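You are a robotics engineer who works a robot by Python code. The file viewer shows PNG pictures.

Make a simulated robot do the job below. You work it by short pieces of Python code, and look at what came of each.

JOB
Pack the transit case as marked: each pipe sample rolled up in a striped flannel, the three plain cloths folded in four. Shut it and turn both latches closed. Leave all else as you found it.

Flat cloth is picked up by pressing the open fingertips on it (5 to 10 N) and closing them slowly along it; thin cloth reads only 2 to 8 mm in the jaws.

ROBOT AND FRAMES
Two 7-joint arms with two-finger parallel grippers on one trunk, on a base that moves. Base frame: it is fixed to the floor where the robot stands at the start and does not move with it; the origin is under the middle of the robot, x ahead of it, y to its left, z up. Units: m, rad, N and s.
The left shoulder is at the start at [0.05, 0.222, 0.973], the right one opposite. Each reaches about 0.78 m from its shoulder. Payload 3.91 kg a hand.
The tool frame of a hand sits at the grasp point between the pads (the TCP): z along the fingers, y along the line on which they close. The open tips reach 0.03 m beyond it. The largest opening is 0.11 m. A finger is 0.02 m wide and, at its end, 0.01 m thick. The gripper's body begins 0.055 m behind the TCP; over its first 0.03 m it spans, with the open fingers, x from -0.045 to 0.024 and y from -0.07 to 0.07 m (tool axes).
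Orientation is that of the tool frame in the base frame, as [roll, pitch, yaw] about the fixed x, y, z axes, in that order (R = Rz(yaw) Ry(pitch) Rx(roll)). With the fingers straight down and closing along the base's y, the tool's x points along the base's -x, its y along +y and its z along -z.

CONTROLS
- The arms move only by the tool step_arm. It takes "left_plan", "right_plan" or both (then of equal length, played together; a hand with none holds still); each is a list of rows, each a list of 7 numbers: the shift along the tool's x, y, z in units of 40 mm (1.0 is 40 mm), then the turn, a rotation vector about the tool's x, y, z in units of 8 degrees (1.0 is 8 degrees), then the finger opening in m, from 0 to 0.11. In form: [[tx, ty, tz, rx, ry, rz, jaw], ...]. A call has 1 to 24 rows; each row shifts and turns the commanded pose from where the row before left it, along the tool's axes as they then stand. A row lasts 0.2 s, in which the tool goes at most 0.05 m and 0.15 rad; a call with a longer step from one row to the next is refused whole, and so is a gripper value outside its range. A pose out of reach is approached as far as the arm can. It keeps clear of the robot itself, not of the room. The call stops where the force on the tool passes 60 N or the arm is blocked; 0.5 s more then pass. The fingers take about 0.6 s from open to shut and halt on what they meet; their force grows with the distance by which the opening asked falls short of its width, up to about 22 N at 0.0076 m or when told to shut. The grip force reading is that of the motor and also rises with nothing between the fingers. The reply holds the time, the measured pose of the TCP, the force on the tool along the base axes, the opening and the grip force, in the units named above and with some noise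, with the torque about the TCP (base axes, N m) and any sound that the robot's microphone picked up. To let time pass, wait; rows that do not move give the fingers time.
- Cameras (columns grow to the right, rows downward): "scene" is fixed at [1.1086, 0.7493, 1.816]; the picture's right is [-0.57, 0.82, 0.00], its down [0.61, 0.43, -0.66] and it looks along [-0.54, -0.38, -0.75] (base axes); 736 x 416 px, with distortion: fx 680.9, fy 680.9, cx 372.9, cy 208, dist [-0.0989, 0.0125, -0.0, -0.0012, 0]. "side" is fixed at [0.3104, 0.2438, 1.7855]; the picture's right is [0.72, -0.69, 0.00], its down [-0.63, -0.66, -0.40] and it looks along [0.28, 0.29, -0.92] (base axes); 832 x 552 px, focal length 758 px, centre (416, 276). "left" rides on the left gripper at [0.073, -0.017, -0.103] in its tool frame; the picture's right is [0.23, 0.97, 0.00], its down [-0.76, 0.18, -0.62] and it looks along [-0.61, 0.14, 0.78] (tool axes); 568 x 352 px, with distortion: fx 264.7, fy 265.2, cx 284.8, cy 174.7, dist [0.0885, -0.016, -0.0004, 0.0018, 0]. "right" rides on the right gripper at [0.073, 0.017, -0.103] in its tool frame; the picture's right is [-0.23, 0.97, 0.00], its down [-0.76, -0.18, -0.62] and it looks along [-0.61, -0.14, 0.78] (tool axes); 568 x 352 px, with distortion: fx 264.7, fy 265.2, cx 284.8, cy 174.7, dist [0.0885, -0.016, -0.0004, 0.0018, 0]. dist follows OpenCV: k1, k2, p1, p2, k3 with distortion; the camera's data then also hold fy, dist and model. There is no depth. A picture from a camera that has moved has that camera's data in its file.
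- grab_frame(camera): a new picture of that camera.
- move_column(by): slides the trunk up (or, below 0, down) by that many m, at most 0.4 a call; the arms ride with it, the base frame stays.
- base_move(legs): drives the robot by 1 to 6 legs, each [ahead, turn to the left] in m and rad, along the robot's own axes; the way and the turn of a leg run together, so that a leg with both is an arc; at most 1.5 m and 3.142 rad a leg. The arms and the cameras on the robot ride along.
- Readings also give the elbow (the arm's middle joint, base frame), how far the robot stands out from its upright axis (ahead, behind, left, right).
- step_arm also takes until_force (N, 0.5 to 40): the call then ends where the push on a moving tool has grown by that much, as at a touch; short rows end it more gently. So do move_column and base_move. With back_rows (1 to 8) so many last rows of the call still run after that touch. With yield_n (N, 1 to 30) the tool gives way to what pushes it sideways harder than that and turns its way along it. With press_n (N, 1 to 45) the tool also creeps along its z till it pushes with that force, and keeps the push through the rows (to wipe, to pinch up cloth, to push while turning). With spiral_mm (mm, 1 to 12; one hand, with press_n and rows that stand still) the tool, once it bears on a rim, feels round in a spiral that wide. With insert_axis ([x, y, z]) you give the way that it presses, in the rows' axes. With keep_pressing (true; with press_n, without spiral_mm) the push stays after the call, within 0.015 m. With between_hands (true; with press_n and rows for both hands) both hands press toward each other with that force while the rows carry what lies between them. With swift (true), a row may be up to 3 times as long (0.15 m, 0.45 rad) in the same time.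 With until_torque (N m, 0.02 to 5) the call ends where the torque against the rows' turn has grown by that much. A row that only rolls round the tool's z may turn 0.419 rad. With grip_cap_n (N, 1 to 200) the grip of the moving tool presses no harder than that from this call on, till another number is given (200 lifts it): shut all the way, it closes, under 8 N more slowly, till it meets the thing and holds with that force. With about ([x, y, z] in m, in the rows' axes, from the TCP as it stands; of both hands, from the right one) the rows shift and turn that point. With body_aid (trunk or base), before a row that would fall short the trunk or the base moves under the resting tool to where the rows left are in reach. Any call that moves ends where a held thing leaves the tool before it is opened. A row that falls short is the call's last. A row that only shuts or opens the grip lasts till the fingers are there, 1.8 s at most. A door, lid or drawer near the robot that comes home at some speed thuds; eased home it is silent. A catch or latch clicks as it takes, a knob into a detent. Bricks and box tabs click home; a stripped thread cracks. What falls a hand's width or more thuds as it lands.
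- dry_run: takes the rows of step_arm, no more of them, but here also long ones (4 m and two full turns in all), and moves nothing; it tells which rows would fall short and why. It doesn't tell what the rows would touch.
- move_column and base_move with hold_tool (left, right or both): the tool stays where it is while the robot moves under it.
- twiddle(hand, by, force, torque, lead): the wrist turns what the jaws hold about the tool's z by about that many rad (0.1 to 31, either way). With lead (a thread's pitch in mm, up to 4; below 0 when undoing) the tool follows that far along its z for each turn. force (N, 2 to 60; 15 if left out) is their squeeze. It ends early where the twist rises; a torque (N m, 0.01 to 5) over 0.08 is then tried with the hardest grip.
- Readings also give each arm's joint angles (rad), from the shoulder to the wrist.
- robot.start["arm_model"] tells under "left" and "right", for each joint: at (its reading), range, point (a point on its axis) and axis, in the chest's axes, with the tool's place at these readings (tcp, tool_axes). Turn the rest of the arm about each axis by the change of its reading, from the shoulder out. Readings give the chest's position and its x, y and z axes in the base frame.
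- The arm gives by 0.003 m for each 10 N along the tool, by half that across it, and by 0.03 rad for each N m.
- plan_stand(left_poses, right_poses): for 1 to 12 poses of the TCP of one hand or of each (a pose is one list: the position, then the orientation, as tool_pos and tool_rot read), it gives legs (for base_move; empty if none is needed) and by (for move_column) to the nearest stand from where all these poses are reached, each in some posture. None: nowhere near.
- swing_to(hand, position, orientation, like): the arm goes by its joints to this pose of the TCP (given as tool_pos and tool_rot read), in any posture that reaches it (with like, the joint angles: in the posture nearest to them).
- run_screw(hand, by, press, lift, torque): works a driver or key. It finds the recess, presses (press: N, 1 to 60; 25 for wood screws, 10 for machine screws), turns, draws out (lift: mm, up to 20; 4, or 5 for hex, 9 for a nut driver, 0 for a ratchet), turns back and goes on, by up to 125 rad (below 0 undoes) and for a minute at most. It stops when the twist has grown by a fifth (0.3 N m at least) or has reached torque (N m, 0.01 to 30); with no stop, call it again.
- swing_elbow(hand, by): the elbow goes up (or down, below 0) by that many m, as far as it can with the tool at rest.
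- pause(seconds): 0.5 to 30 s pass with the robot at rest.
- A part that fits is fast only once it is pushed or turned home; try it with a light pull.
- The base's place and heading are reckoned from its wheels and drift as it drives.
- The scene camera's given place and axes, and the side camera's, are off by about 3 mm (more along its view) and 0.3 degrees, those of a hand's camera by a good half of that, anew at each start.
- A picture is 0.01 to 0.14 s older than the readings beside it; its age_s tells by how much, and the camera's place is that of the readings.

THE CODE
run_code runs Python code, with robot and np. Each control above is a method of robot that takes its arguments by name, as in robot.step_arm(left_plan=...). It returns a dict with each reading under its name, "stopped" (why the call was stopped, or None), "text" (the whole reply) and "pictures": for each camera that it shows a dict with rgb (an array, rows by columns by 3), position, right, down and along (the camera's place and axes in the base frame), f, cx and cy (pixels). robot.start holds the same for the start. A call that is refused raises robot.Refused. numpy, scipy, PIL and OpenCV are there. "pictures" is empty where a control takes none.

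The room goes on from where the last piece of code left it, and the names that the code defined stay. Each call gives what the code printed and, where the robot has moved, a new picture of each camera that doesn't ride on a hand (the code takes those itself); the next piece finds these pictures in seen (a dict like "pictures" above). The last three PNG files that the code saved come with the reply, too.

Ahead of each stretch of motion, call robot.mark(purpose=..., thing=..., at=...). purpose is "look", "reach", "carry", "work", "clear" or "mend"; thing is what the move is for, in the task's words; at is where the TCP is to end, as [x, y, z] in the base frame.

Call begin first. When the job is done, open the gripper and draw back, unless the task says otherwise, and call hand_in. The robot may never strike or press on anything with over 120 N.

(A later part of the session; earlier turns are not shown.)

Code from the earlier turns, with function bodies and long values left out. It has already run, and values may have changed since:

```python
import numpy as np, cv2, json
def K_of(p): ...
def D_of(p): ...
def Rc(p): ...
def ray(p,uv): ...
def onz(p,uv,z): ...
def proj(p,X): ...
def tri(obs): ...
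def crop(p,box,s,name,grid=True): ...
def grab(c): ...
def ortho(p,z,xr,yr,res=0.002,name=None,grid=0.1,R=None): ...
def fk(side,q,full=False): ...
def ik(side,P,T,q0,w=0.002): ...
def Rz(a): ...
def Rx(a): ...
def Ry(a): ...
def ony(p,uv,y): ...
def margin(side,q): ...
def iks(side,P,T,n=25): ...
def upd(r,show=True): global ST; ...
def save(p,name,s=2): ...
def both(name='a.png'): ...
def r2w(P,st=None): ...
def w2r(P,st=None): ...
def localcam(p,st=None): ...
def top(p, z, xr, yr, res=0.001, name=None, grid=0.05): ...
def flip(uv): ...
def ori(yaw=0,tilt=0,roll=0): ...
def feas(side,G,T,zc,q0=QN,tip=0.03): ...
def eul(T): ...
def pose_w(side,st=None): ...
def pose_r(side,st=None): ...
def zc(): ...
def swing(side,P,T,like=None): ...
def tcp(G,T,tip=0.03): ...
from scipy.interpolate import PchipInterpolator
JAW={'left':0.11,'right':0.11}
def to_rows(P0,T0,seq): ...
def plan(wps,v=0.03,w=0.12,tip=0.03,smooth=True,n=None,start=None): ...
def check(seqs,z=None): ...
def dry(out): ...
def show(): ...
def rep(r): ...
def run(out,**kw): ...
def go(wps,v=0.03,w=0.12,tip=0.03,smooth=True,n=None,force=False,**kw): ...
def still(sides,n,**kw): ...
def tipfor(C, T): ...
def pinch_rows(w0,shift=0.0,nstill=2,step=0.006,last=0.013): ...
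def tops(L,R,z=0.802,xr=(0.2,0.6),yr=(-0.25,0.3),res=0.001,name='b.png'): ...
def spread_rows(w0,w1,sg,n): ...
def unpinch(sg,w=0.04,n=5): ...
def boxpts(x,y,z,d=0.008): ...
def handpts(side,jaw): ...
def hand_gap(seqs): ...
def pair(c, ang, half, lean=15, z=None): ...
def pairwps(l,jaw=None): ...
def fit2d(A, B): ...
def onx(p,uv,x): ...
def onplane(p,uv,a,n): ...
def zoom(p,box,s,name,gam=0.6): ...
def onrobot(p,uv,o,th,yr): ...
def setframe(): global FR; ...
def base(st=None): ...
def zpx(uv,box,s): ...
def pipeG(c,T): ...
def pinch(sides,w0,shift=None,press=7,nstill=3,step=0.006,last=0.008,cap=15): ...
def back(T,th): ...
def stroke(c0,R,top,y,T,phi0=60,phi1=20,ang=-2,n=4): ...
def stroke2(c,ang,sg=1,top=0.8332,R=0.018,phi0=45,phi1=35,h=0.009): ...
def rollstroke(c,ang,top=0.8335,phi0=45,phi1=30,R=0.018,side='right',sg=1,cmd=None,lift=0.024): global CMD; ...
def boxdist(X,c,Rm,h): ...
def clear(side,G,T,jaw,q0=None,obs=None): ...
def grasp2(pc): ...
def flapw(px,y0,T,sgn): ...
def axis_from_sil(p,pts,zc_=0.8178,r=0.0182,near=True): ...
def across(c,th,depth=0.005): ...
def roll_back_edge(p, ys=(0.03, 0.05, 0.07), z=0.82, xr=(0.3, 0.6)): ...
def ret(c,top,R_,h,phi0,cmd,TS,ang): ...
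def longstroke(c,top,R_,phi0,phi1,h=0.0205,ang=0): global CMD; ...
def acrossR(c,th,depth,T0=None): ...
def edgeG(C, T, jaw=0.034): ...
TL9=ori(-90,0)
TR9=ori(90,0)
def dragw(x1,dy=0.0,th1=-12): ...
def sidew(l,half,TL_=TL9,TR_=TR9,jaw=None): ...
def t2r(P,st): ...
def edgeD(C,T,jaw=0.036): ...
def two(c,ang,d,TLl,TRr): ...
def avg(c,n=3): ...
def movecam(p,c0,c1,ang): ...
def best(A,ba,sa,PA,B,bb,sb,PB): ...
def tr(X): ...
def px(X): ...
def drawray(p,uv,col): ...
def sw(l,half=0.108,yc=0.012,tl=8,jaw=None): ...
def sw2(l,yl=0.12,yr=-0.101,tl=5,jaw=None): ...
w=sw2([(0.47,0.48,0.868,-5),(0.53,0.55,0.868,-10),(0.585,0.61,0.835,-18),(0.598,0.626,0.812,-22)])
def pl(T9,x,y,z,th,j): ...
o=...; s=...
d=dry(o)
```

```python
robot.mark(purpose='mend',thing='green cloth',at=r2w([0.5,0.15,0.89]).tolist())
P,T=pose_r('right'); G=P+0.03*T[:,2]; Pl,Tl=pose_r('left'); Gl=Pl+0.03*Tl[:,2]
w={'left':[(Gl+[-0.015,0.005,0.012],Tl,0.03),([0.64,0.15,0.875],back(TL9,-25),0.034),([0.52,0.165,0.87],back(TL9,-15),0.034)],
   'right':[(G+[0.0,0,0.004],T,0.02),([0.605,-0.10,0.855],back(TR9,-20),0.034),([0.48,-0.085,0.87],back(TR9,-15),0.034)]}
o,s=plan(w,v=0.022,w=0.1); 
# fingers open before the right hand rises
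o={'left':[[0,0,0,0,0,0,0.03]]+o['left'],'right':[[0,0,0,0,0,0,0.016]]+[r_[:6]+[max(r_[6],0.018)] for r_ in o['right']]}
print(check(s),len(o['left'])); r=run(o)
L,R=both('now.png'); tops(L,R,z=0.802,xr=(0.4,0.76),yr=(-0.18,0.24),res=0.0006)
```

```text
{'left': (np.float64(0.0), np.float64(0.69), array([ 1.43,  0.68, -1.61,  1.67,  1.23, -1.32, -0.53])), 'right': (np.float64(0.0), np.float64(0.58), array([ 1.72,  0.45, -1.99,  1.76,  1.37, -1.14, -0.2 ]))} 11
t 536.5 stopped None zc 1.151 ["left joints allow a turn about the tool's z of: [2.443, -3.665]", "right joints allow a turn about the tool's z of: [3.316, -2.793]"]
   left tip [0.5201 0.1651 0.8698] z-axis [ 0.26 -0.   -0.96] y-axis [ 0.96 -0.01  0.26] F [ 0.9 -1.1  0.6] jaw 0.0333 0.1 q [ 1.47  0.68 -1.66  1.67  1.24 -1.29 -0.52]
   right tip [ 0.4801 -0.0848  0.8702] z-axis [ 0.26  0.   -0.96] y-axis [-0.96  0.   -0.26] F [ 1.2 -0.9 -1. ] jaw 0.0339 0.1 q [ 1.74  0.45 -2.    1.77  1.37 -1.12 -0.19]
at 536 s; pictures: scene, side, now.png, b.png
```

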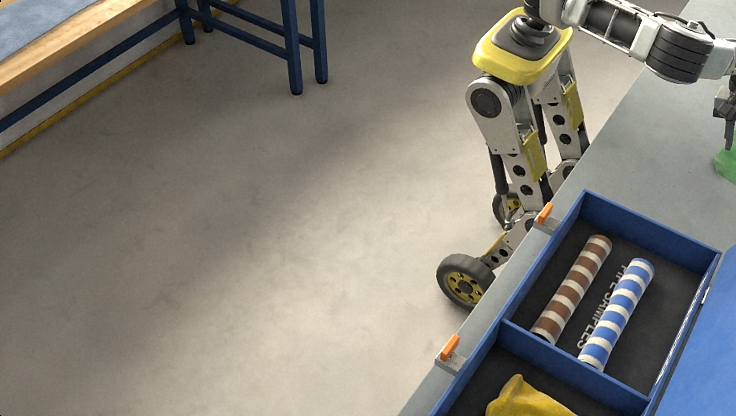

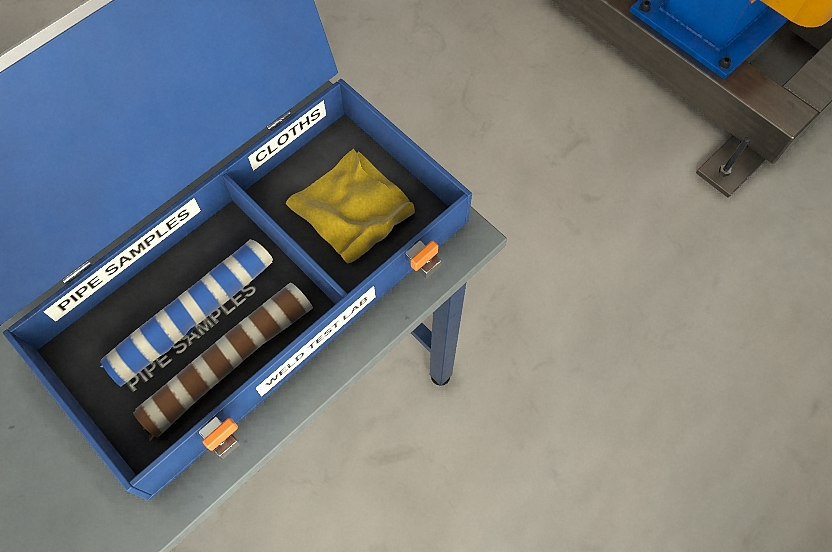

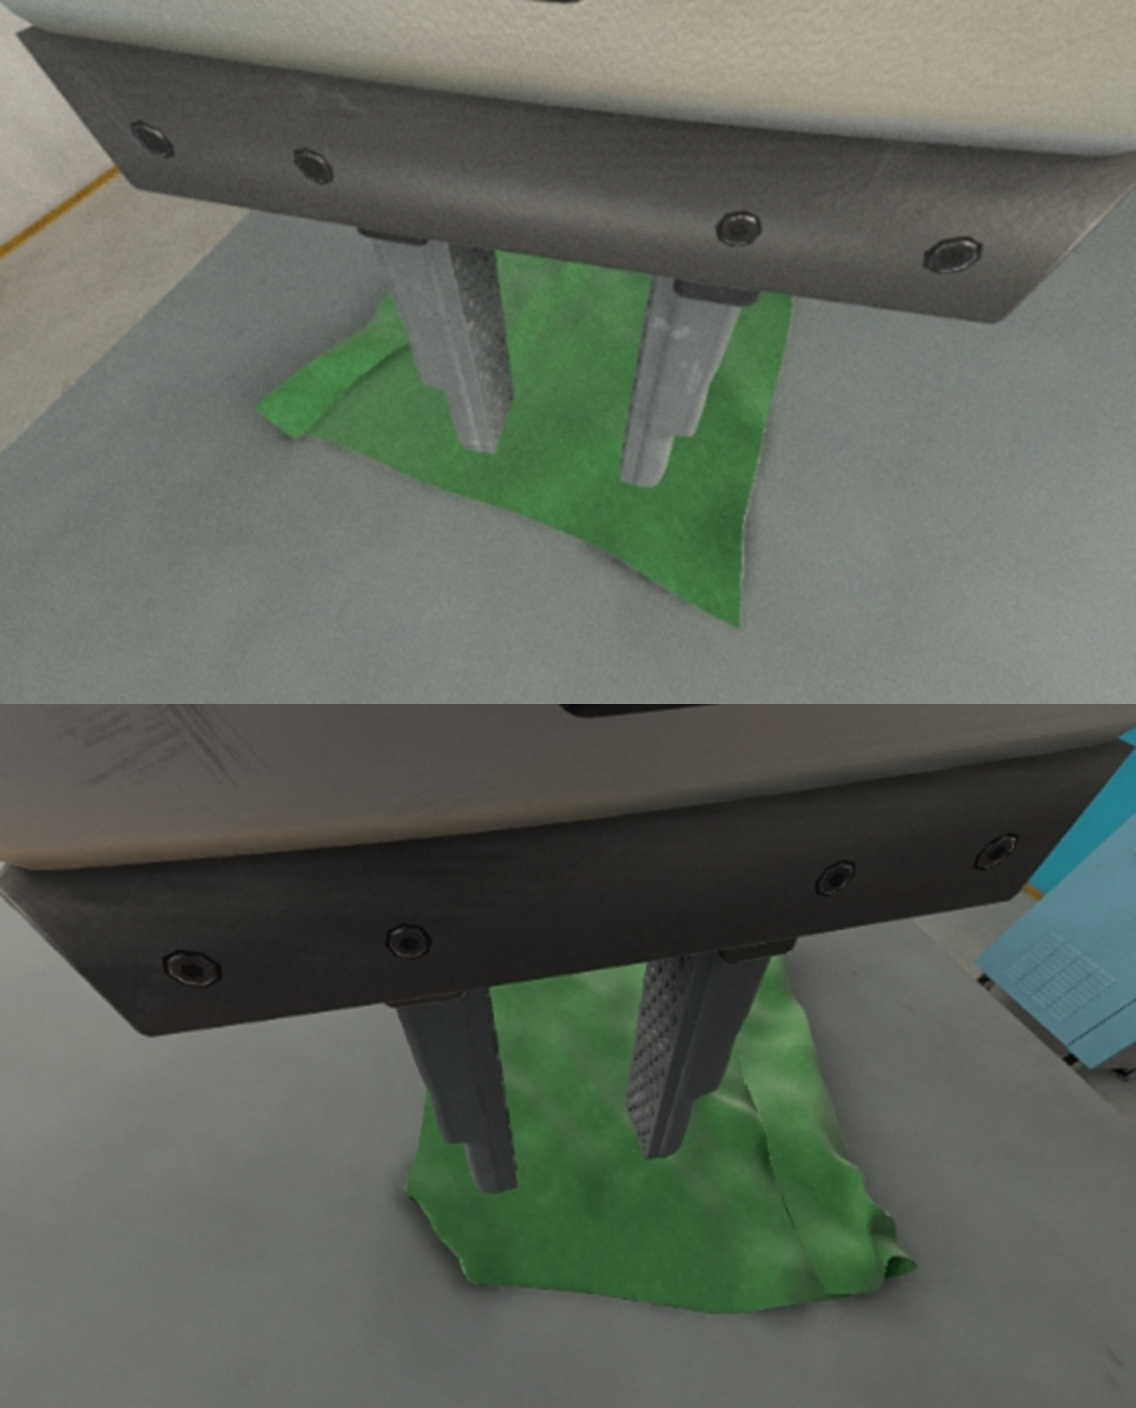

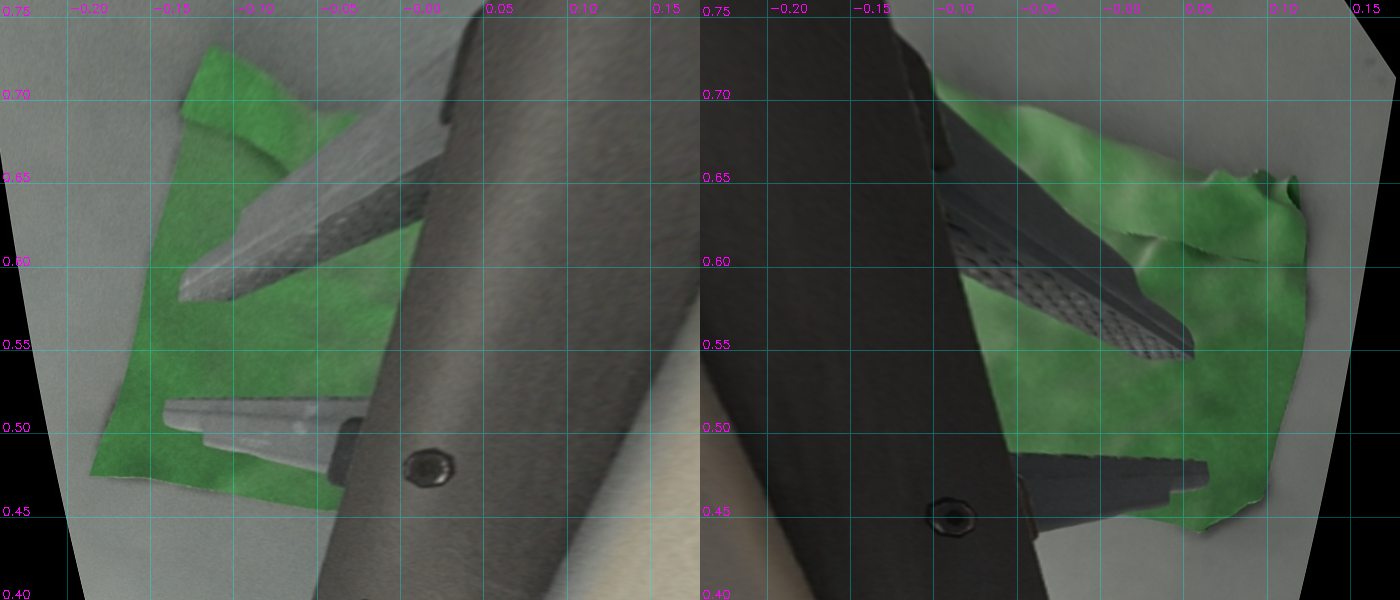

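```python
CL=np.array([0.490,0.160,0.8025]); CR=np.array([0.463,-0.035,0.8025])
robot.mark(purpose='mend',thing='green cloth',at=r2w([0.35,0.125,0.84]).tolist())
w={'left':[pl(TL9,CL[0],CL[1],0.815,-18,0.034),pl(TL9,*CL,-18,0.034)],'right':[pl(TR9,CR[0],CR[1],0.815,-18,0.034),pl(TR9,*CR,-18,0.034)]}
r=go(w,v=0.022)
r=still(['left','right'],3,press_n=5)
def dragto(tg,th1,yaw1=0,fs=(0.03,0.12,0.5,0.92,1.0)):
    w={}
    for s,T9 in (('left',TL9),('right',TR9)):
        P,T=pose_r(s); C=P+0.03*T[:,2]-edgeD([0,0,0],T,JAW[s]); th0=-np.degrees(np.arcsin(T[0,2])); l=[]
        for f in fs:
            Tn=Rz(np.radians(yaw1*f))@back(T9,th0+(th1-th0)*f); l.append((edgeD([C[0]+(tg[s][0]-C[0])*f,C[1]+(tg[s][1]-C[1])*f,C[2]],Tn,JAW[s]),Tn))
        w[s]=l
    return w
r=go(dragto({'left':(0.320,0.124),'right':(0.326,-0.074)},-8,8),v=0.016,press_n=5)
w={s:[(pose_r(s)[0]+0.03*pose_r(s)[1][:,2]+[0.004,0,0.025],pose_r(s)[1]),([0.45,y,0.865],back(T9,-2),0.02)] for s,y,T9 in (('left',0.125,TL9),('right',-0.10,TR9))}
r=go(w,v=0.025)
L,R=both('now.png'); tops(L,R,z=0.803,xr=(0.28,0.62),yr=(-0.18,0.2),res=0.00055)
```

```text
t 537.8 stopped None zc 1.151 ["left joints allow a turn about the tool's z of: [2.618, -4.538]", "right joints allow a turn about the tool's z of: [4.014, -2.967]"]
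   left tip [0.5145 0.1596 0.8104] z-axis [ 0.3   0.   -0.95] y-axis [0.95 0.   0.3 ] F [-1.4 -1.6  1.6] jaw 0.0333 0.0 q [ 1.35  0.66 -1.7   1.66  1.08 -1.18 -0.44]
   right tip [ 0.4874 -0.0354  0.8098] z-axis [ 0.31  0.   -0.95] y-axis [-0.95  0.   -0.31] F [ 0.2 -2.3  0.3] jaw 0.0339 0.1 q [ 1.58  0.26 -2.03  1.61  1.22 -1.07 -0.07]
t 538.7 stopped None zc 1.151 ["left joints allow a turn about the tool's z of: [2.618, -4.538]", "right joints allow a turn about the tool's z of: [4.014, -2.967]"]
   left tip [0.5149 0.1602 0.8091] z-axis [ 0.3   0.   -0.95] y-axis [0.95 0.   0.3 ] F [-1.7 -1.5  3.5] jaw 0.0333 0.1 q [ 1.35  0.66 -1.7   1.66  1.08 -1.18 -0.44]
   right tip [ 0.4883 -0.0347  0.8093] z-axis [ 0.31  0.   -0.95] y-axis [-0.95  0.   -0.31] F [ 0.  -3.1  4.9] jaw 0.0336 0.1 q [ 1.58  0.26 -2.03  1.6   1.22 -1.06 -0.07]
t 541.4 stopped None zc 1.151 ["left joints allow a turn about the tool's z of: [3.491, -3.491]", "right joints allow a turn about the tool's z of: [3.665, -3.142]"]
   left tip [0.3487 0.1261 0.8045] z-axis [ 0.14  0.02 -0.99] y-axis [0.98 0.14 0.14] F [ 3.2  0.4 11.5] jaw 0.0325 0.0 q [ 1.24  0.72 -1.7   2.15  1.03 -1.43  0.07]
   right tip [ 0.3541 -0.0698  0.8049] z-axis [ 0.14  0.02 -0.99] y-axis [-0.98 -0.14 -0.14] F [ 3.6 -2.2 11.3] jaw 0.0331 0.1 q [ 1.59  0.44 -2.06  2.05  1.19 -1.14  0.01]
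t 543.1 stopped None zc 1.15 ["left joints allow a turn about the tool's z of: [2.443, -3.491]", "right joints allow a turn about the tool's z of: [3.316, -2.618]"]
   left tip [0.4487 0.1258 0.8603] z-axis [ 0.03 -0.   -1.  ] y-axis [1.   0.   0.03] F [-2.6 -0.6 -0.1] jaw 0.0203 0.0 q [ 1.39  0.61 -1.56  1.74  1.38 -1.48 -0.44]
   right tip [ 0.4484 -0.1013  0.8591] z-axis [ 0.03  0.   -1.  ] y-axis [-1.   -0.   -0.03] F [ 1.  -1.4 -2.1] jaw 0.02 0.0 q [ 1.68  0.49 -1.94  1.7   1.6  -1.23 -0.38]
at 543 s; pictures: scene, side, now.png, b.png
```

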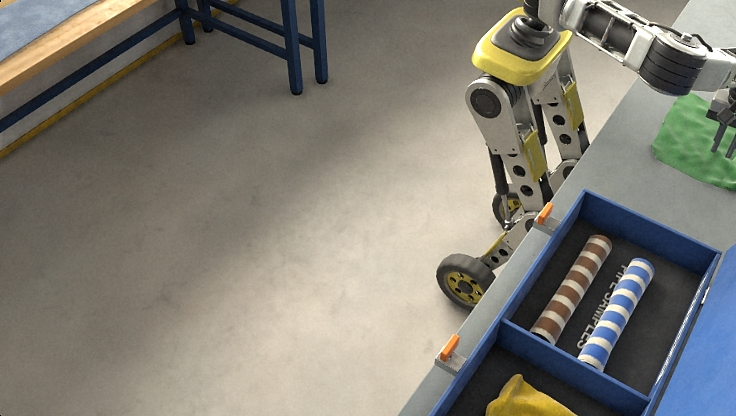

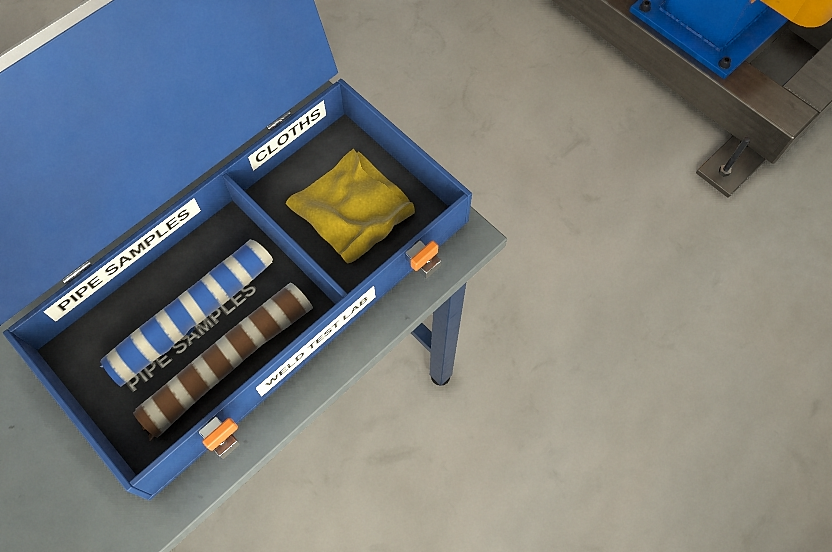

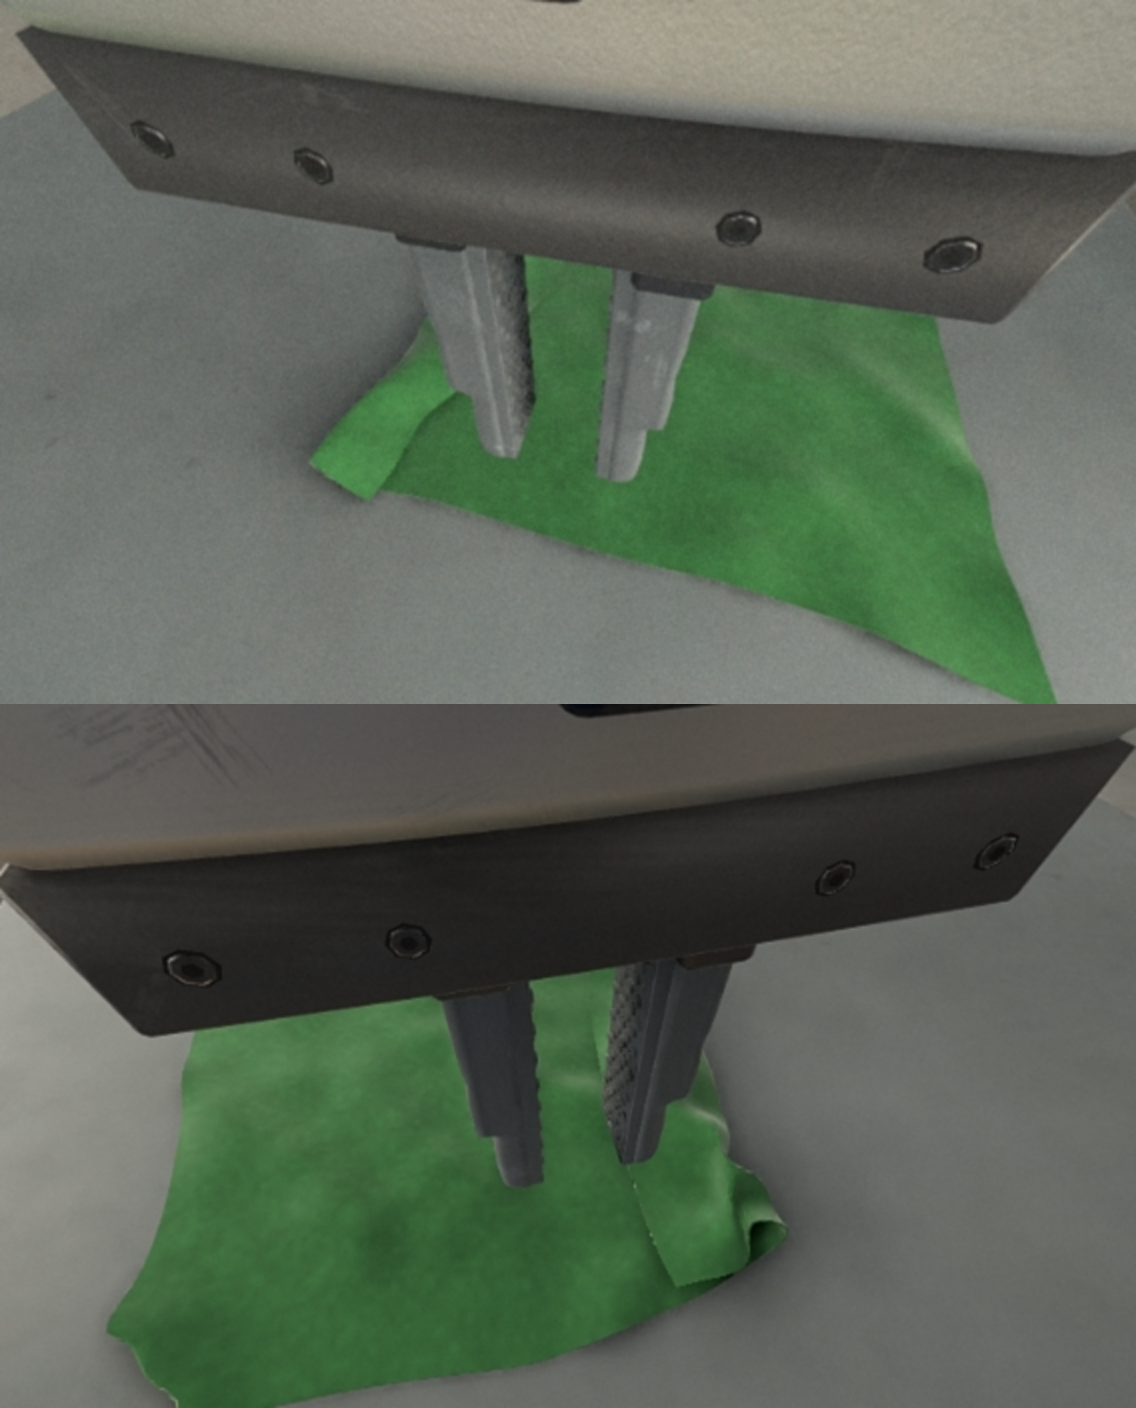

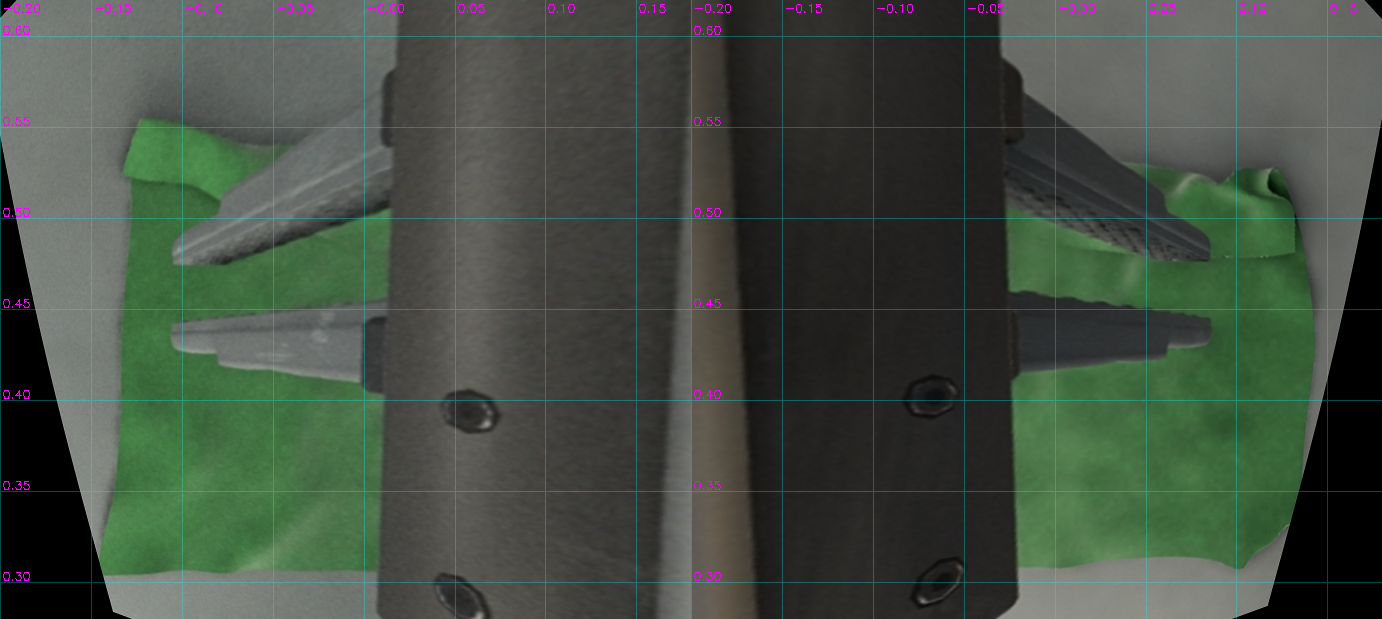

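```python
def spr(T9,C,j,gap=0.0013):
    th=-np.degrees(gap/(j+0.009))-0.3; T=back(T9,th); return (edgeD(C,T,j),T,j)
CL=np.array([0.484,0.105,0.8022]); CR=np.array([0.445,-0.112,0.8022])
robot.mark(purpose='mend',thing='green cloth hem',at=r2w([0.54,0.105,0.832]).tolist())
w={'left':[spr(TL9,CL+[0,0,0.014],0.013),spr(TL9,CL,0.013)],'right':[spr(TR9,CR+[0,0,0.014],0.013),spr(TR9,CR,0.013)]}
r=go(w,v=0.022)
r=still(['left','right'],3,press_n=6)
def spread(ends,n=12,gap=0.0013):
    out={}
    for s,j1 in ends.items():
        T9=TL9 if s=='left' else TR9
        P,T=pose_r(s); j0=JAW[s]; C=P+0.03*T[:,2]-edgeD([0,0,0],T,j0)
        seq=[]
        for j in np.linspace(j0,j1,n+1)[1:]:
            G,Tn,_=spr(T9,C,j,gap); seq.append((G-0.03*Tn[:,2],Tn,float(j)))
        out[s]=to_rows(P,T,seq)
    return out
r=run(spread({'left':0.092,'right':0.11}),press_n=6)
L,R=both('now.png'); tops(L,R,z=0.803,xr=(0.38,0.66),yr=(-0.18,0.2),res=0.00055)
```

```text
t 544.3 stopped None zc 1.151 ["left joints allow a turn about the tool's z of: [2.443, -3.665]", "right joints allow a turn about the tool's z of: [3.316, -2.618]"]
   left tip [0.4989 0.1059 0.8023] z-axis [ 0.06  0.   -1.  ] y-axis [1.   0.   0.06] F [-0.5 -0.3  0.5] jaw 0.0133 0.1 q [ 1.31  0.45 -1.62  1.43  1.3  -1.35 -0.55]
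   right tip [ 0.4608 -0.1121  0.8034] z-axis [ 0.06 -0.   -1.  ] y-axis [-1.    0.   -0.06] F [ 2.  -1.9 -0.5] jaw 0.013 0.1 q [ 1.57  0.48 -1.99  1.63  1.47 -1.13 -0.39]
t 545.1 stopped None zc 1.151 ["left joints allow a turn about the tool's z of: [2.443, -3.665]", "right joints allow a turn about the tool's z of: [3.316, -2.618]"]
   left tip [0.4995 0.1053 0.8019] z-axis [ 0.07  0.   -1.  ] y-axis [1.   0.   0.07] F [-1.  -0.1  6.2] jaw 0.0133 0.1 q [ 1.31  0.44 -1.61  1.42  1.3  -1.35 -0.55]
   right tip [ 0.4608 -0.1119  0.802 ] z-axis [ 0.06 -0.   -1.  ] y-axis [-1.    0.   -0.06] F [ 1.4 -2.9  8. ] jaw 0.013 0.2 q [ 1.56  0.48 -1.99  1.62  1.47 -1.12 -0.39]
t 547.9 stopped None zc 1.151 ["left joints allow a turn about the tool's z of: [2.269, -3.84]", "right joints allow a turn about the tool's z of: [3.665, -2.269]"]
   left tip [0.5377 0.105  0.8015] z-axis [ 0.01 -0.   -1.  ] y-axis [ 1.   -0.01  0.01] F [-3.1 -0.8  3.8] jaw 0.0925 0.5 q [ 1.31  0.33 -1.58  1.13  1.38 -1.38 -0.76]
   right tip [ 0.5087 -0.1119  0.8017] z-axis [ 0.01  0.   -1.  ] y-axis [-1.    0.01 -0.01] F [-1.  -2.   7.5] jaw 0.1101 0.0 q [ 1.51  0.39 -1.92  1.32  1.61 -1.18 -0.63]
at 548 s; pictures: scene, side, now.png, b.png
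```

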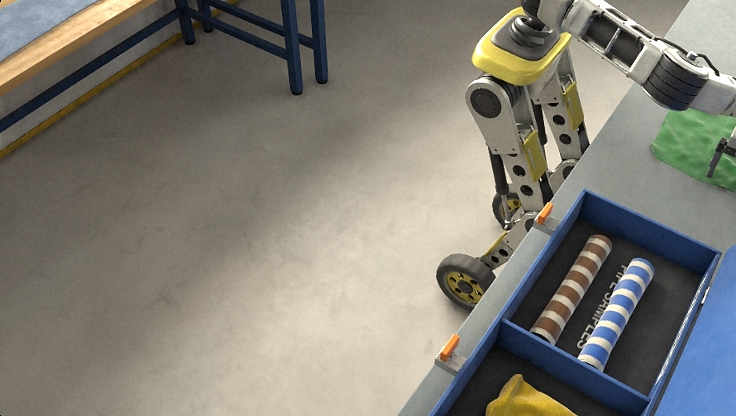

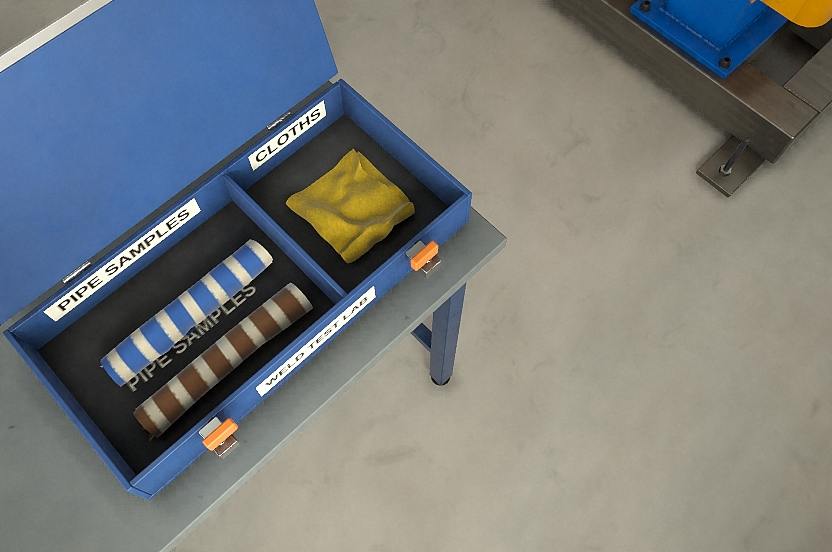

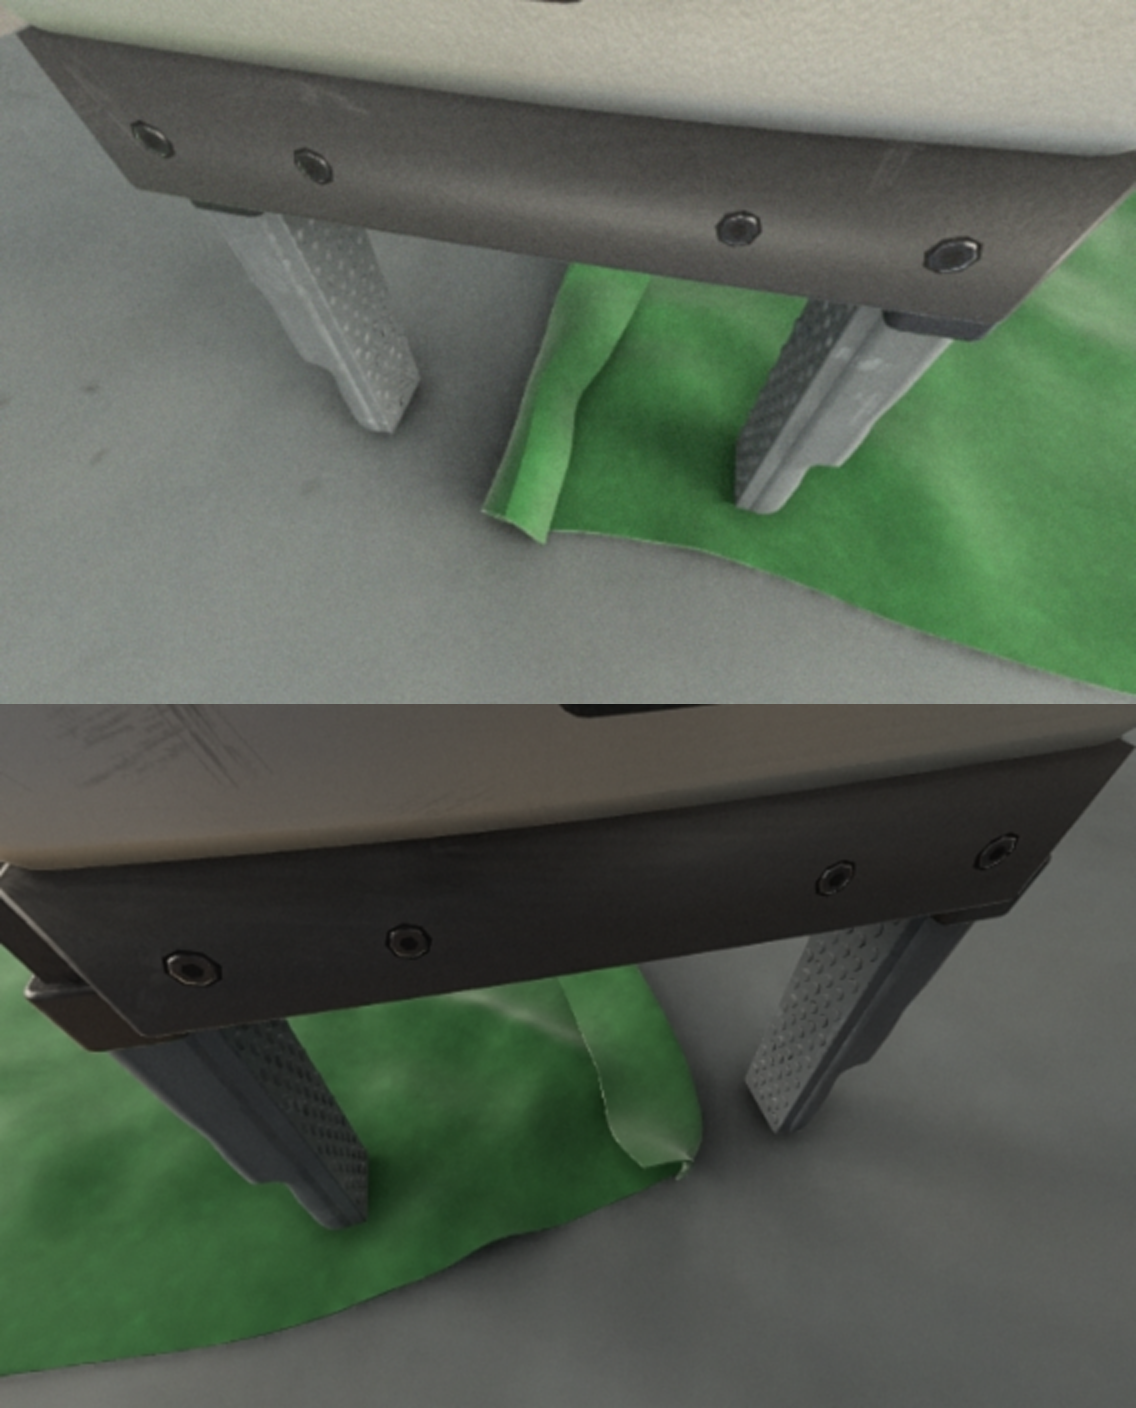

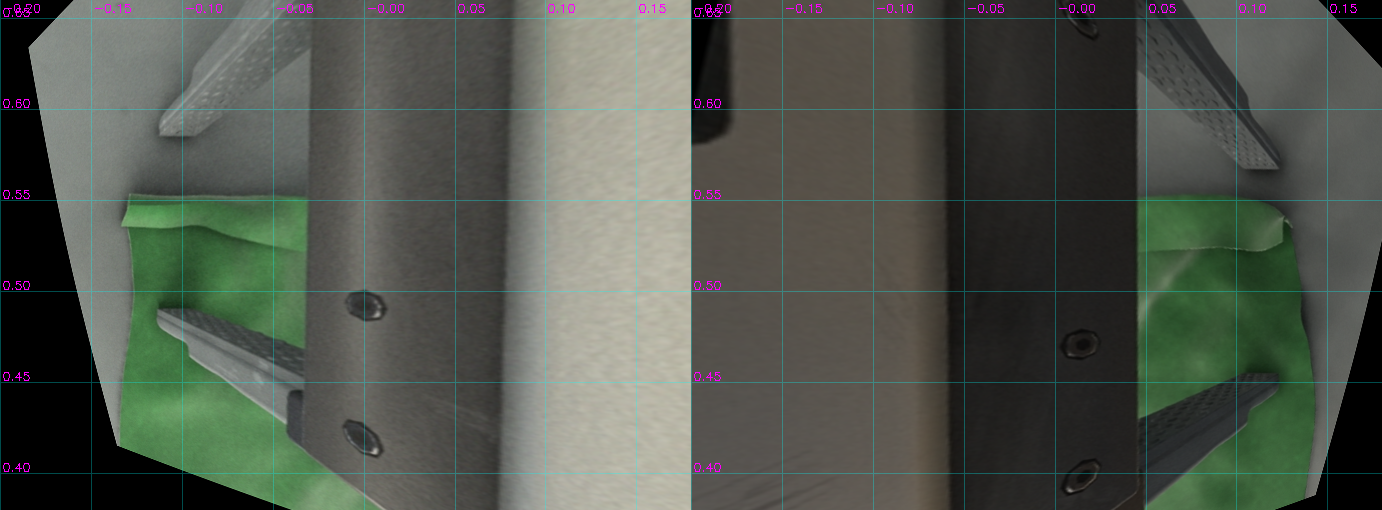

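```python
L=avg('left');R=avg('right'); La_,Ra_=localcam(L),localcam(R)
zoom(L,(220,120,350,290),6,'lz.png',gam=0.8); zoom(R,(260,120,380,260),7,'rz.png',gam=0.55)
print(La_['position'],Ra_['position'])
```

```text
[0.5192 0.1773 0.935 ] [ 0.4897 -0.186   0.9347]
at 548 s; pictures: lz.png, rz.png
```

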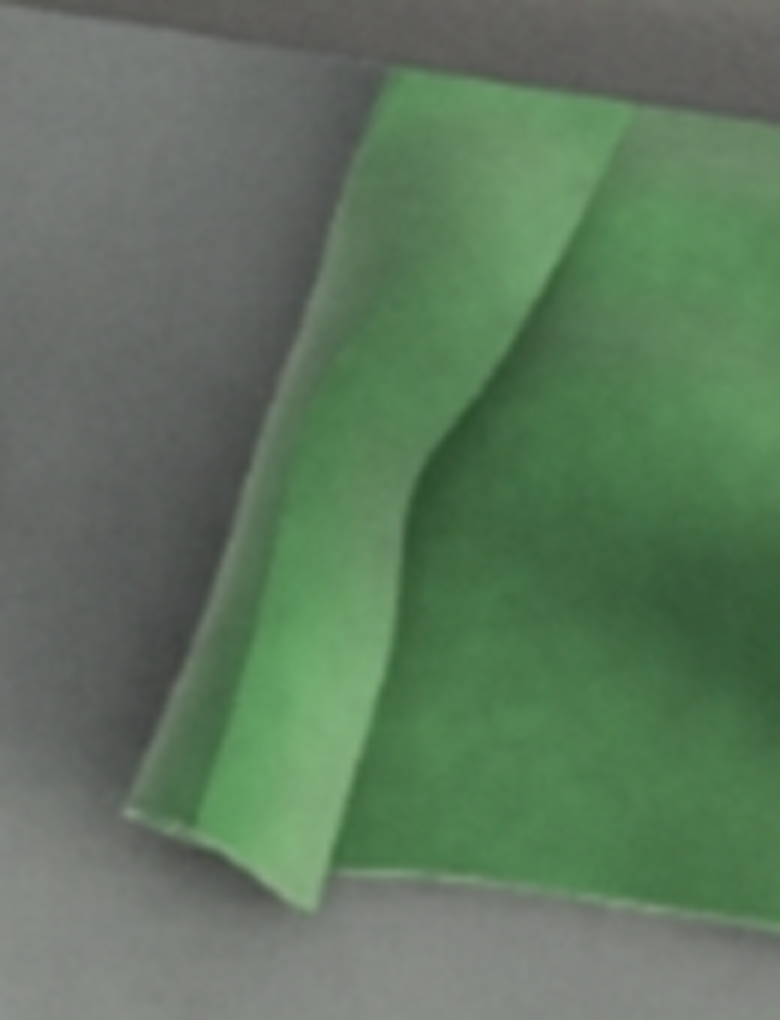

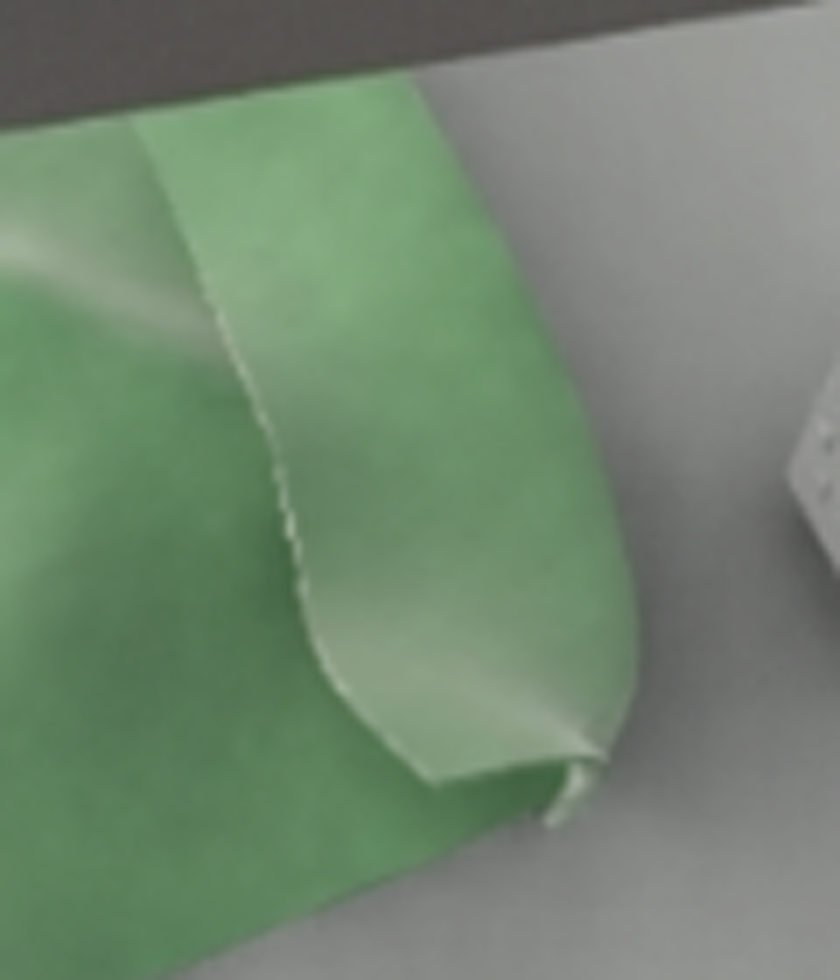

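```python
def arcrows(s,Fs,n):
    T9=TL9 if s=='left' else TR9
    P,T=pose_r(s); j0=JAW[s]; C=P+0.03*T[:,2]-edgeD([0,0,0],T,j0)
    F=np.array([[C[0]+j0+0.018,0.0013]]+Fs); t=np.r_[0,np.cumsum(n)]
    Fi=PchipInterpolator(t,F)(np.arange(1,t[-1]+1)); seq=[]
    for x,dz in Fi:
        d=np.hypot(x-C[0],dz); th=-np.degrees(np.arctan2(dz,x-C[0]))-0.3; j=float(np.clip(d-0.018,0.013,0.11)); Tn=back(T9,th)
        seq.append((edgeD(C,Tn,j)-0.03*Tn[:,2],Tn,j))
    return to_rows(P,T,seq),seq
n1=[3,4,2,4]
FR1=[[0.568,0.024],[0.53,0.026],[0.509,0.017],[0.508,0.0012]]
FL1=[[0.585,0.020],[0.545,0.019],[0.523,0.011],[0.521,0.001]]
n2=[3,2,2,2,2,3]
FR2=[[0.524,0.0015],[0.533,0.008],[0.543,0.014],[0.553,0.015],[0.563,0.009],[0.572,0.001]]
FL2=[[0.536,0.001],[0.544,0.0045],[0.552,0.007],[0.561,0.006],[0.570,0.003],[0.577,0.0006]]
rl,sl=arcrows('left',FL1+FL2,n1+n2); rr,sr=arcrows('right',FR1+FR2,n1+n2)
print(np.abs(np.array(rl)[:,:6]).max(0),np.abs(np.array(rr)[:,:6]).max(0))
k=sum(n1)
r=run({'left':rl[:k],'right':rr[:k]},press_n=6)
La,Ra=grab('left'),grab('right')
r=run({'left':rl[k:],'right':rr[k:]},press_n=6)
L,R=both('now.png'); tops(L,R,z=0.803,xr=(0.38,0.66),yr=(-0.18,0.2),res=0.00055)
```

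```text
[0.0066 0.1823 0.1168 0.6276 0.0168 0.0458] [0.0123 0.171  0.1346 0.6163 0.0338 0.0385]
t 551.5 stopped None zc 1.151 ["left joints allow a turn about the tool's z of: [2.443, -3.665]", "right joints allow a turn about the tool's z of: [3.491, -2.443]"]
   left tip [0.5027 0.1057 0.8016] z-axis [ 0.04 -0.   -1.  ] y-axis [1.   0.   0.04] F [-1.   0.2  4. ] jaw 0.0203 0.1 q [ 1.3   0.43 -1.59  1.38  1.32 -1.37 -0.59]
   right tip [ 0.4762 -0.1116  0.802 ] z-axis [ 0.03 -0.   -1.  ] y-axis [-1.    0.   -0.03] F [ 3.  -1.7  3.1] jaw 0.045 0.0 q [ 1.53  0.45 -1.94  1.52  1.52 -1.17 -0.48]
t 554.8 stopped None zc 1.151 ["left joints allow a turn about the tool's z of: [2.269, -3.84]", "right joints allow a turn about the tool's z of: [3.491, -2.269]"]
   left tip [0.5299 0.1055 0.8015] z-axis [ 0.01  0.   -1.  ] y-axis [1.   0.01 0.01] F [-2.8 -1.2  6.5] jaw 0.0754 1.0 q [ 1.3   0.35 -1.56  1.18  1.36 -1.39 -0.71]
   right tip [ 0.5078 -0.1115  0.8019] z-axis [ 0.01 -0.01 -1.  ] y-axis [-1.    0.   -0.01] F [ 0.8 -3.9  3.5] jaw 0.1074 0.6 q [ 1.5   0.39 -1.9   1.32  1.58 -1.21 -0.62]
at 555 s; pictures: scene, side, now.png, b.png
```

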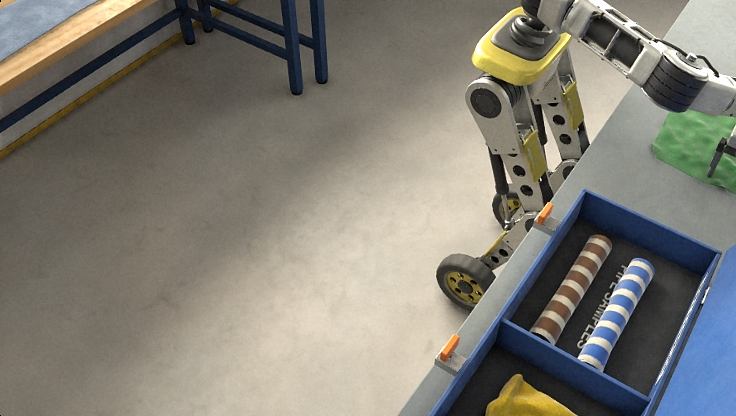

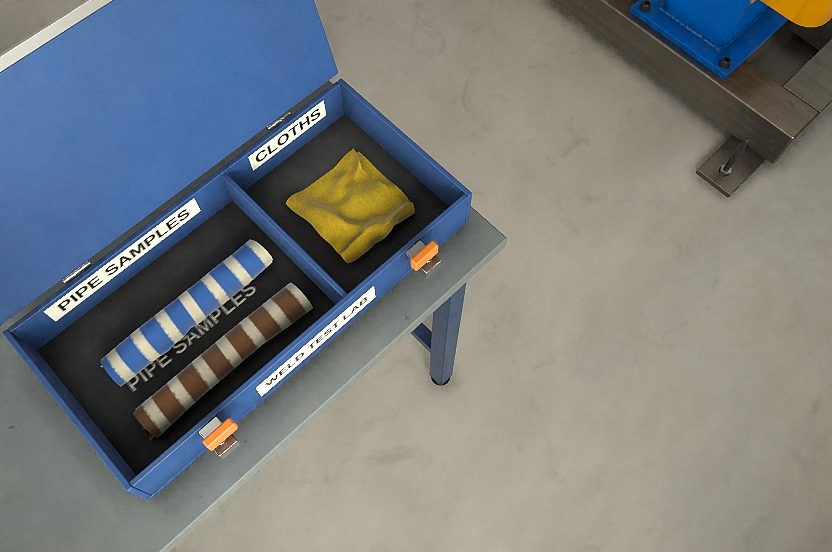

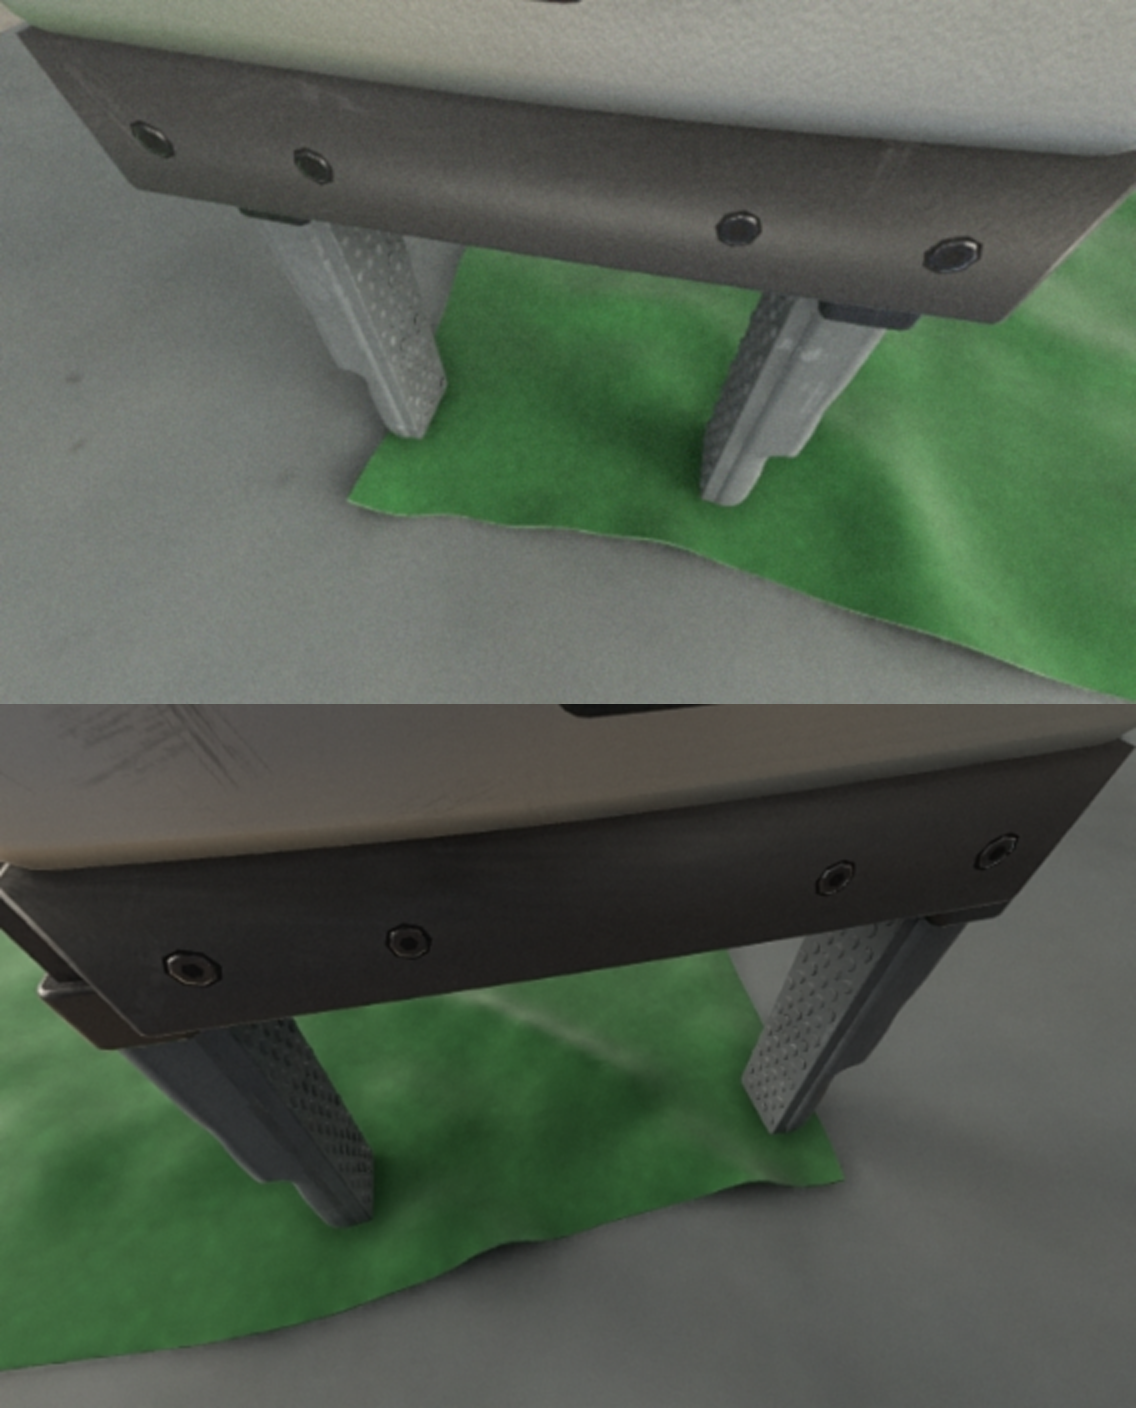

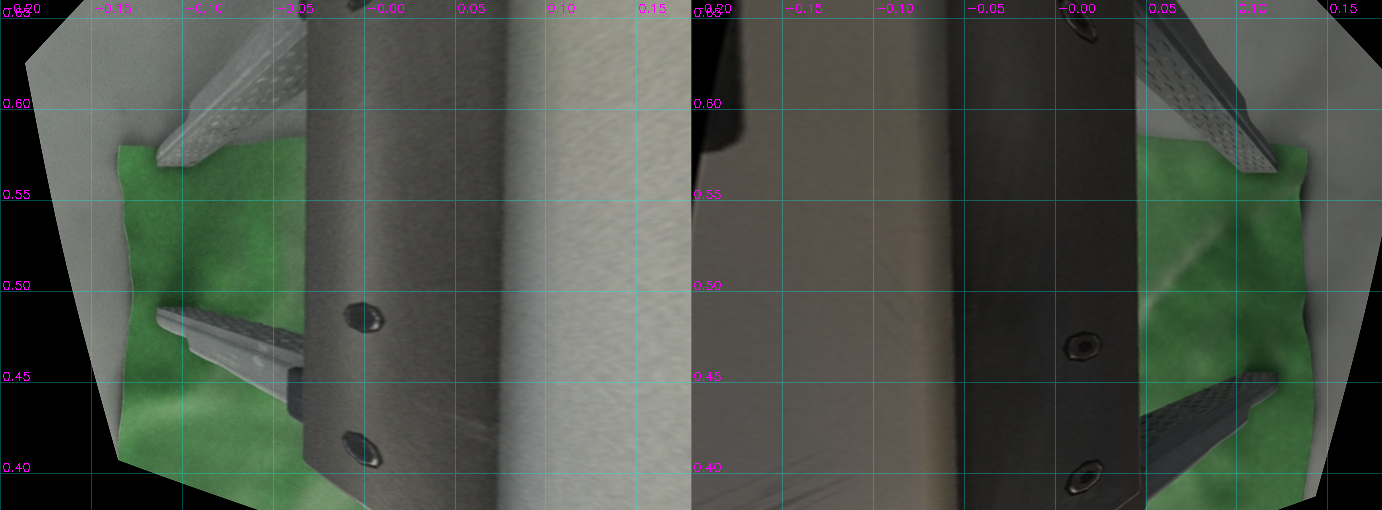

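```python
robot.mark(purpose='reach',thing='green cloth, side middles',at=r2w([0.4435,0.115,0.832]).tolist())
Gl=pose_r('left')[0]+0.03*pose_r('left')[1][:,2]; Gr=pose_r('right')[0]+0.03*pose_r('right')[1][:,2]
w={'left':[(Gl+[-0.003,0,0.02],TL9,JAW['left']),([0.47,0.114,0.84],TL9,0.05),([0.4435,0.115,0.832],TL9,0.04)],
   'right':[(Gr+[-0.003,0,0.02],TR9,JAW['right']),([0.465,-0.12,0.84],TR9,0.06),([0.4435,-0.123,0.832],TR9,0.04)]}
r=go(w,v=0.02)
L,R=both('now.png'); tops(L,R,z=0.8015,xr=(0.28,0.62),yr=(-0.18,0.2),res=0.00055)
S=grab('scene'); crop(S,(630,90,736,200),8,'sz.png')
```

```text
t 556.5 stopped None zc 1.151 ["left joints allow a turn about the tool's z of: [2.443, -3.491]", "right joints allow a turn about the tool's z of: [3.316, -2.443]"]
   left tip [0.4437 0.115  0.8289] z-axis [ 0.01 -0.   -1.  ] y-axis [ 1.   -0.    0.01] F [ 0.9 -1.   0.9] jaw 0.0408 0.1 q [ 1.32  0.57 -1.57  1.69  1.33 -1.46 -0.44]
   right tip [ 0.4442 -0.1238  0.8296] z-axis [ 0.01  0.   -1.  ] y-axis [-1.   -0.01 -0.01] F [ 2.  -2.2 -0.8] jaw 0.0582 0.0 q [ 1.58  0.56 -1.92  1.7   1.52 -1.22 -0.43]
at 557 s; pictures: scene, side, now.png, b.png, sz.png
```

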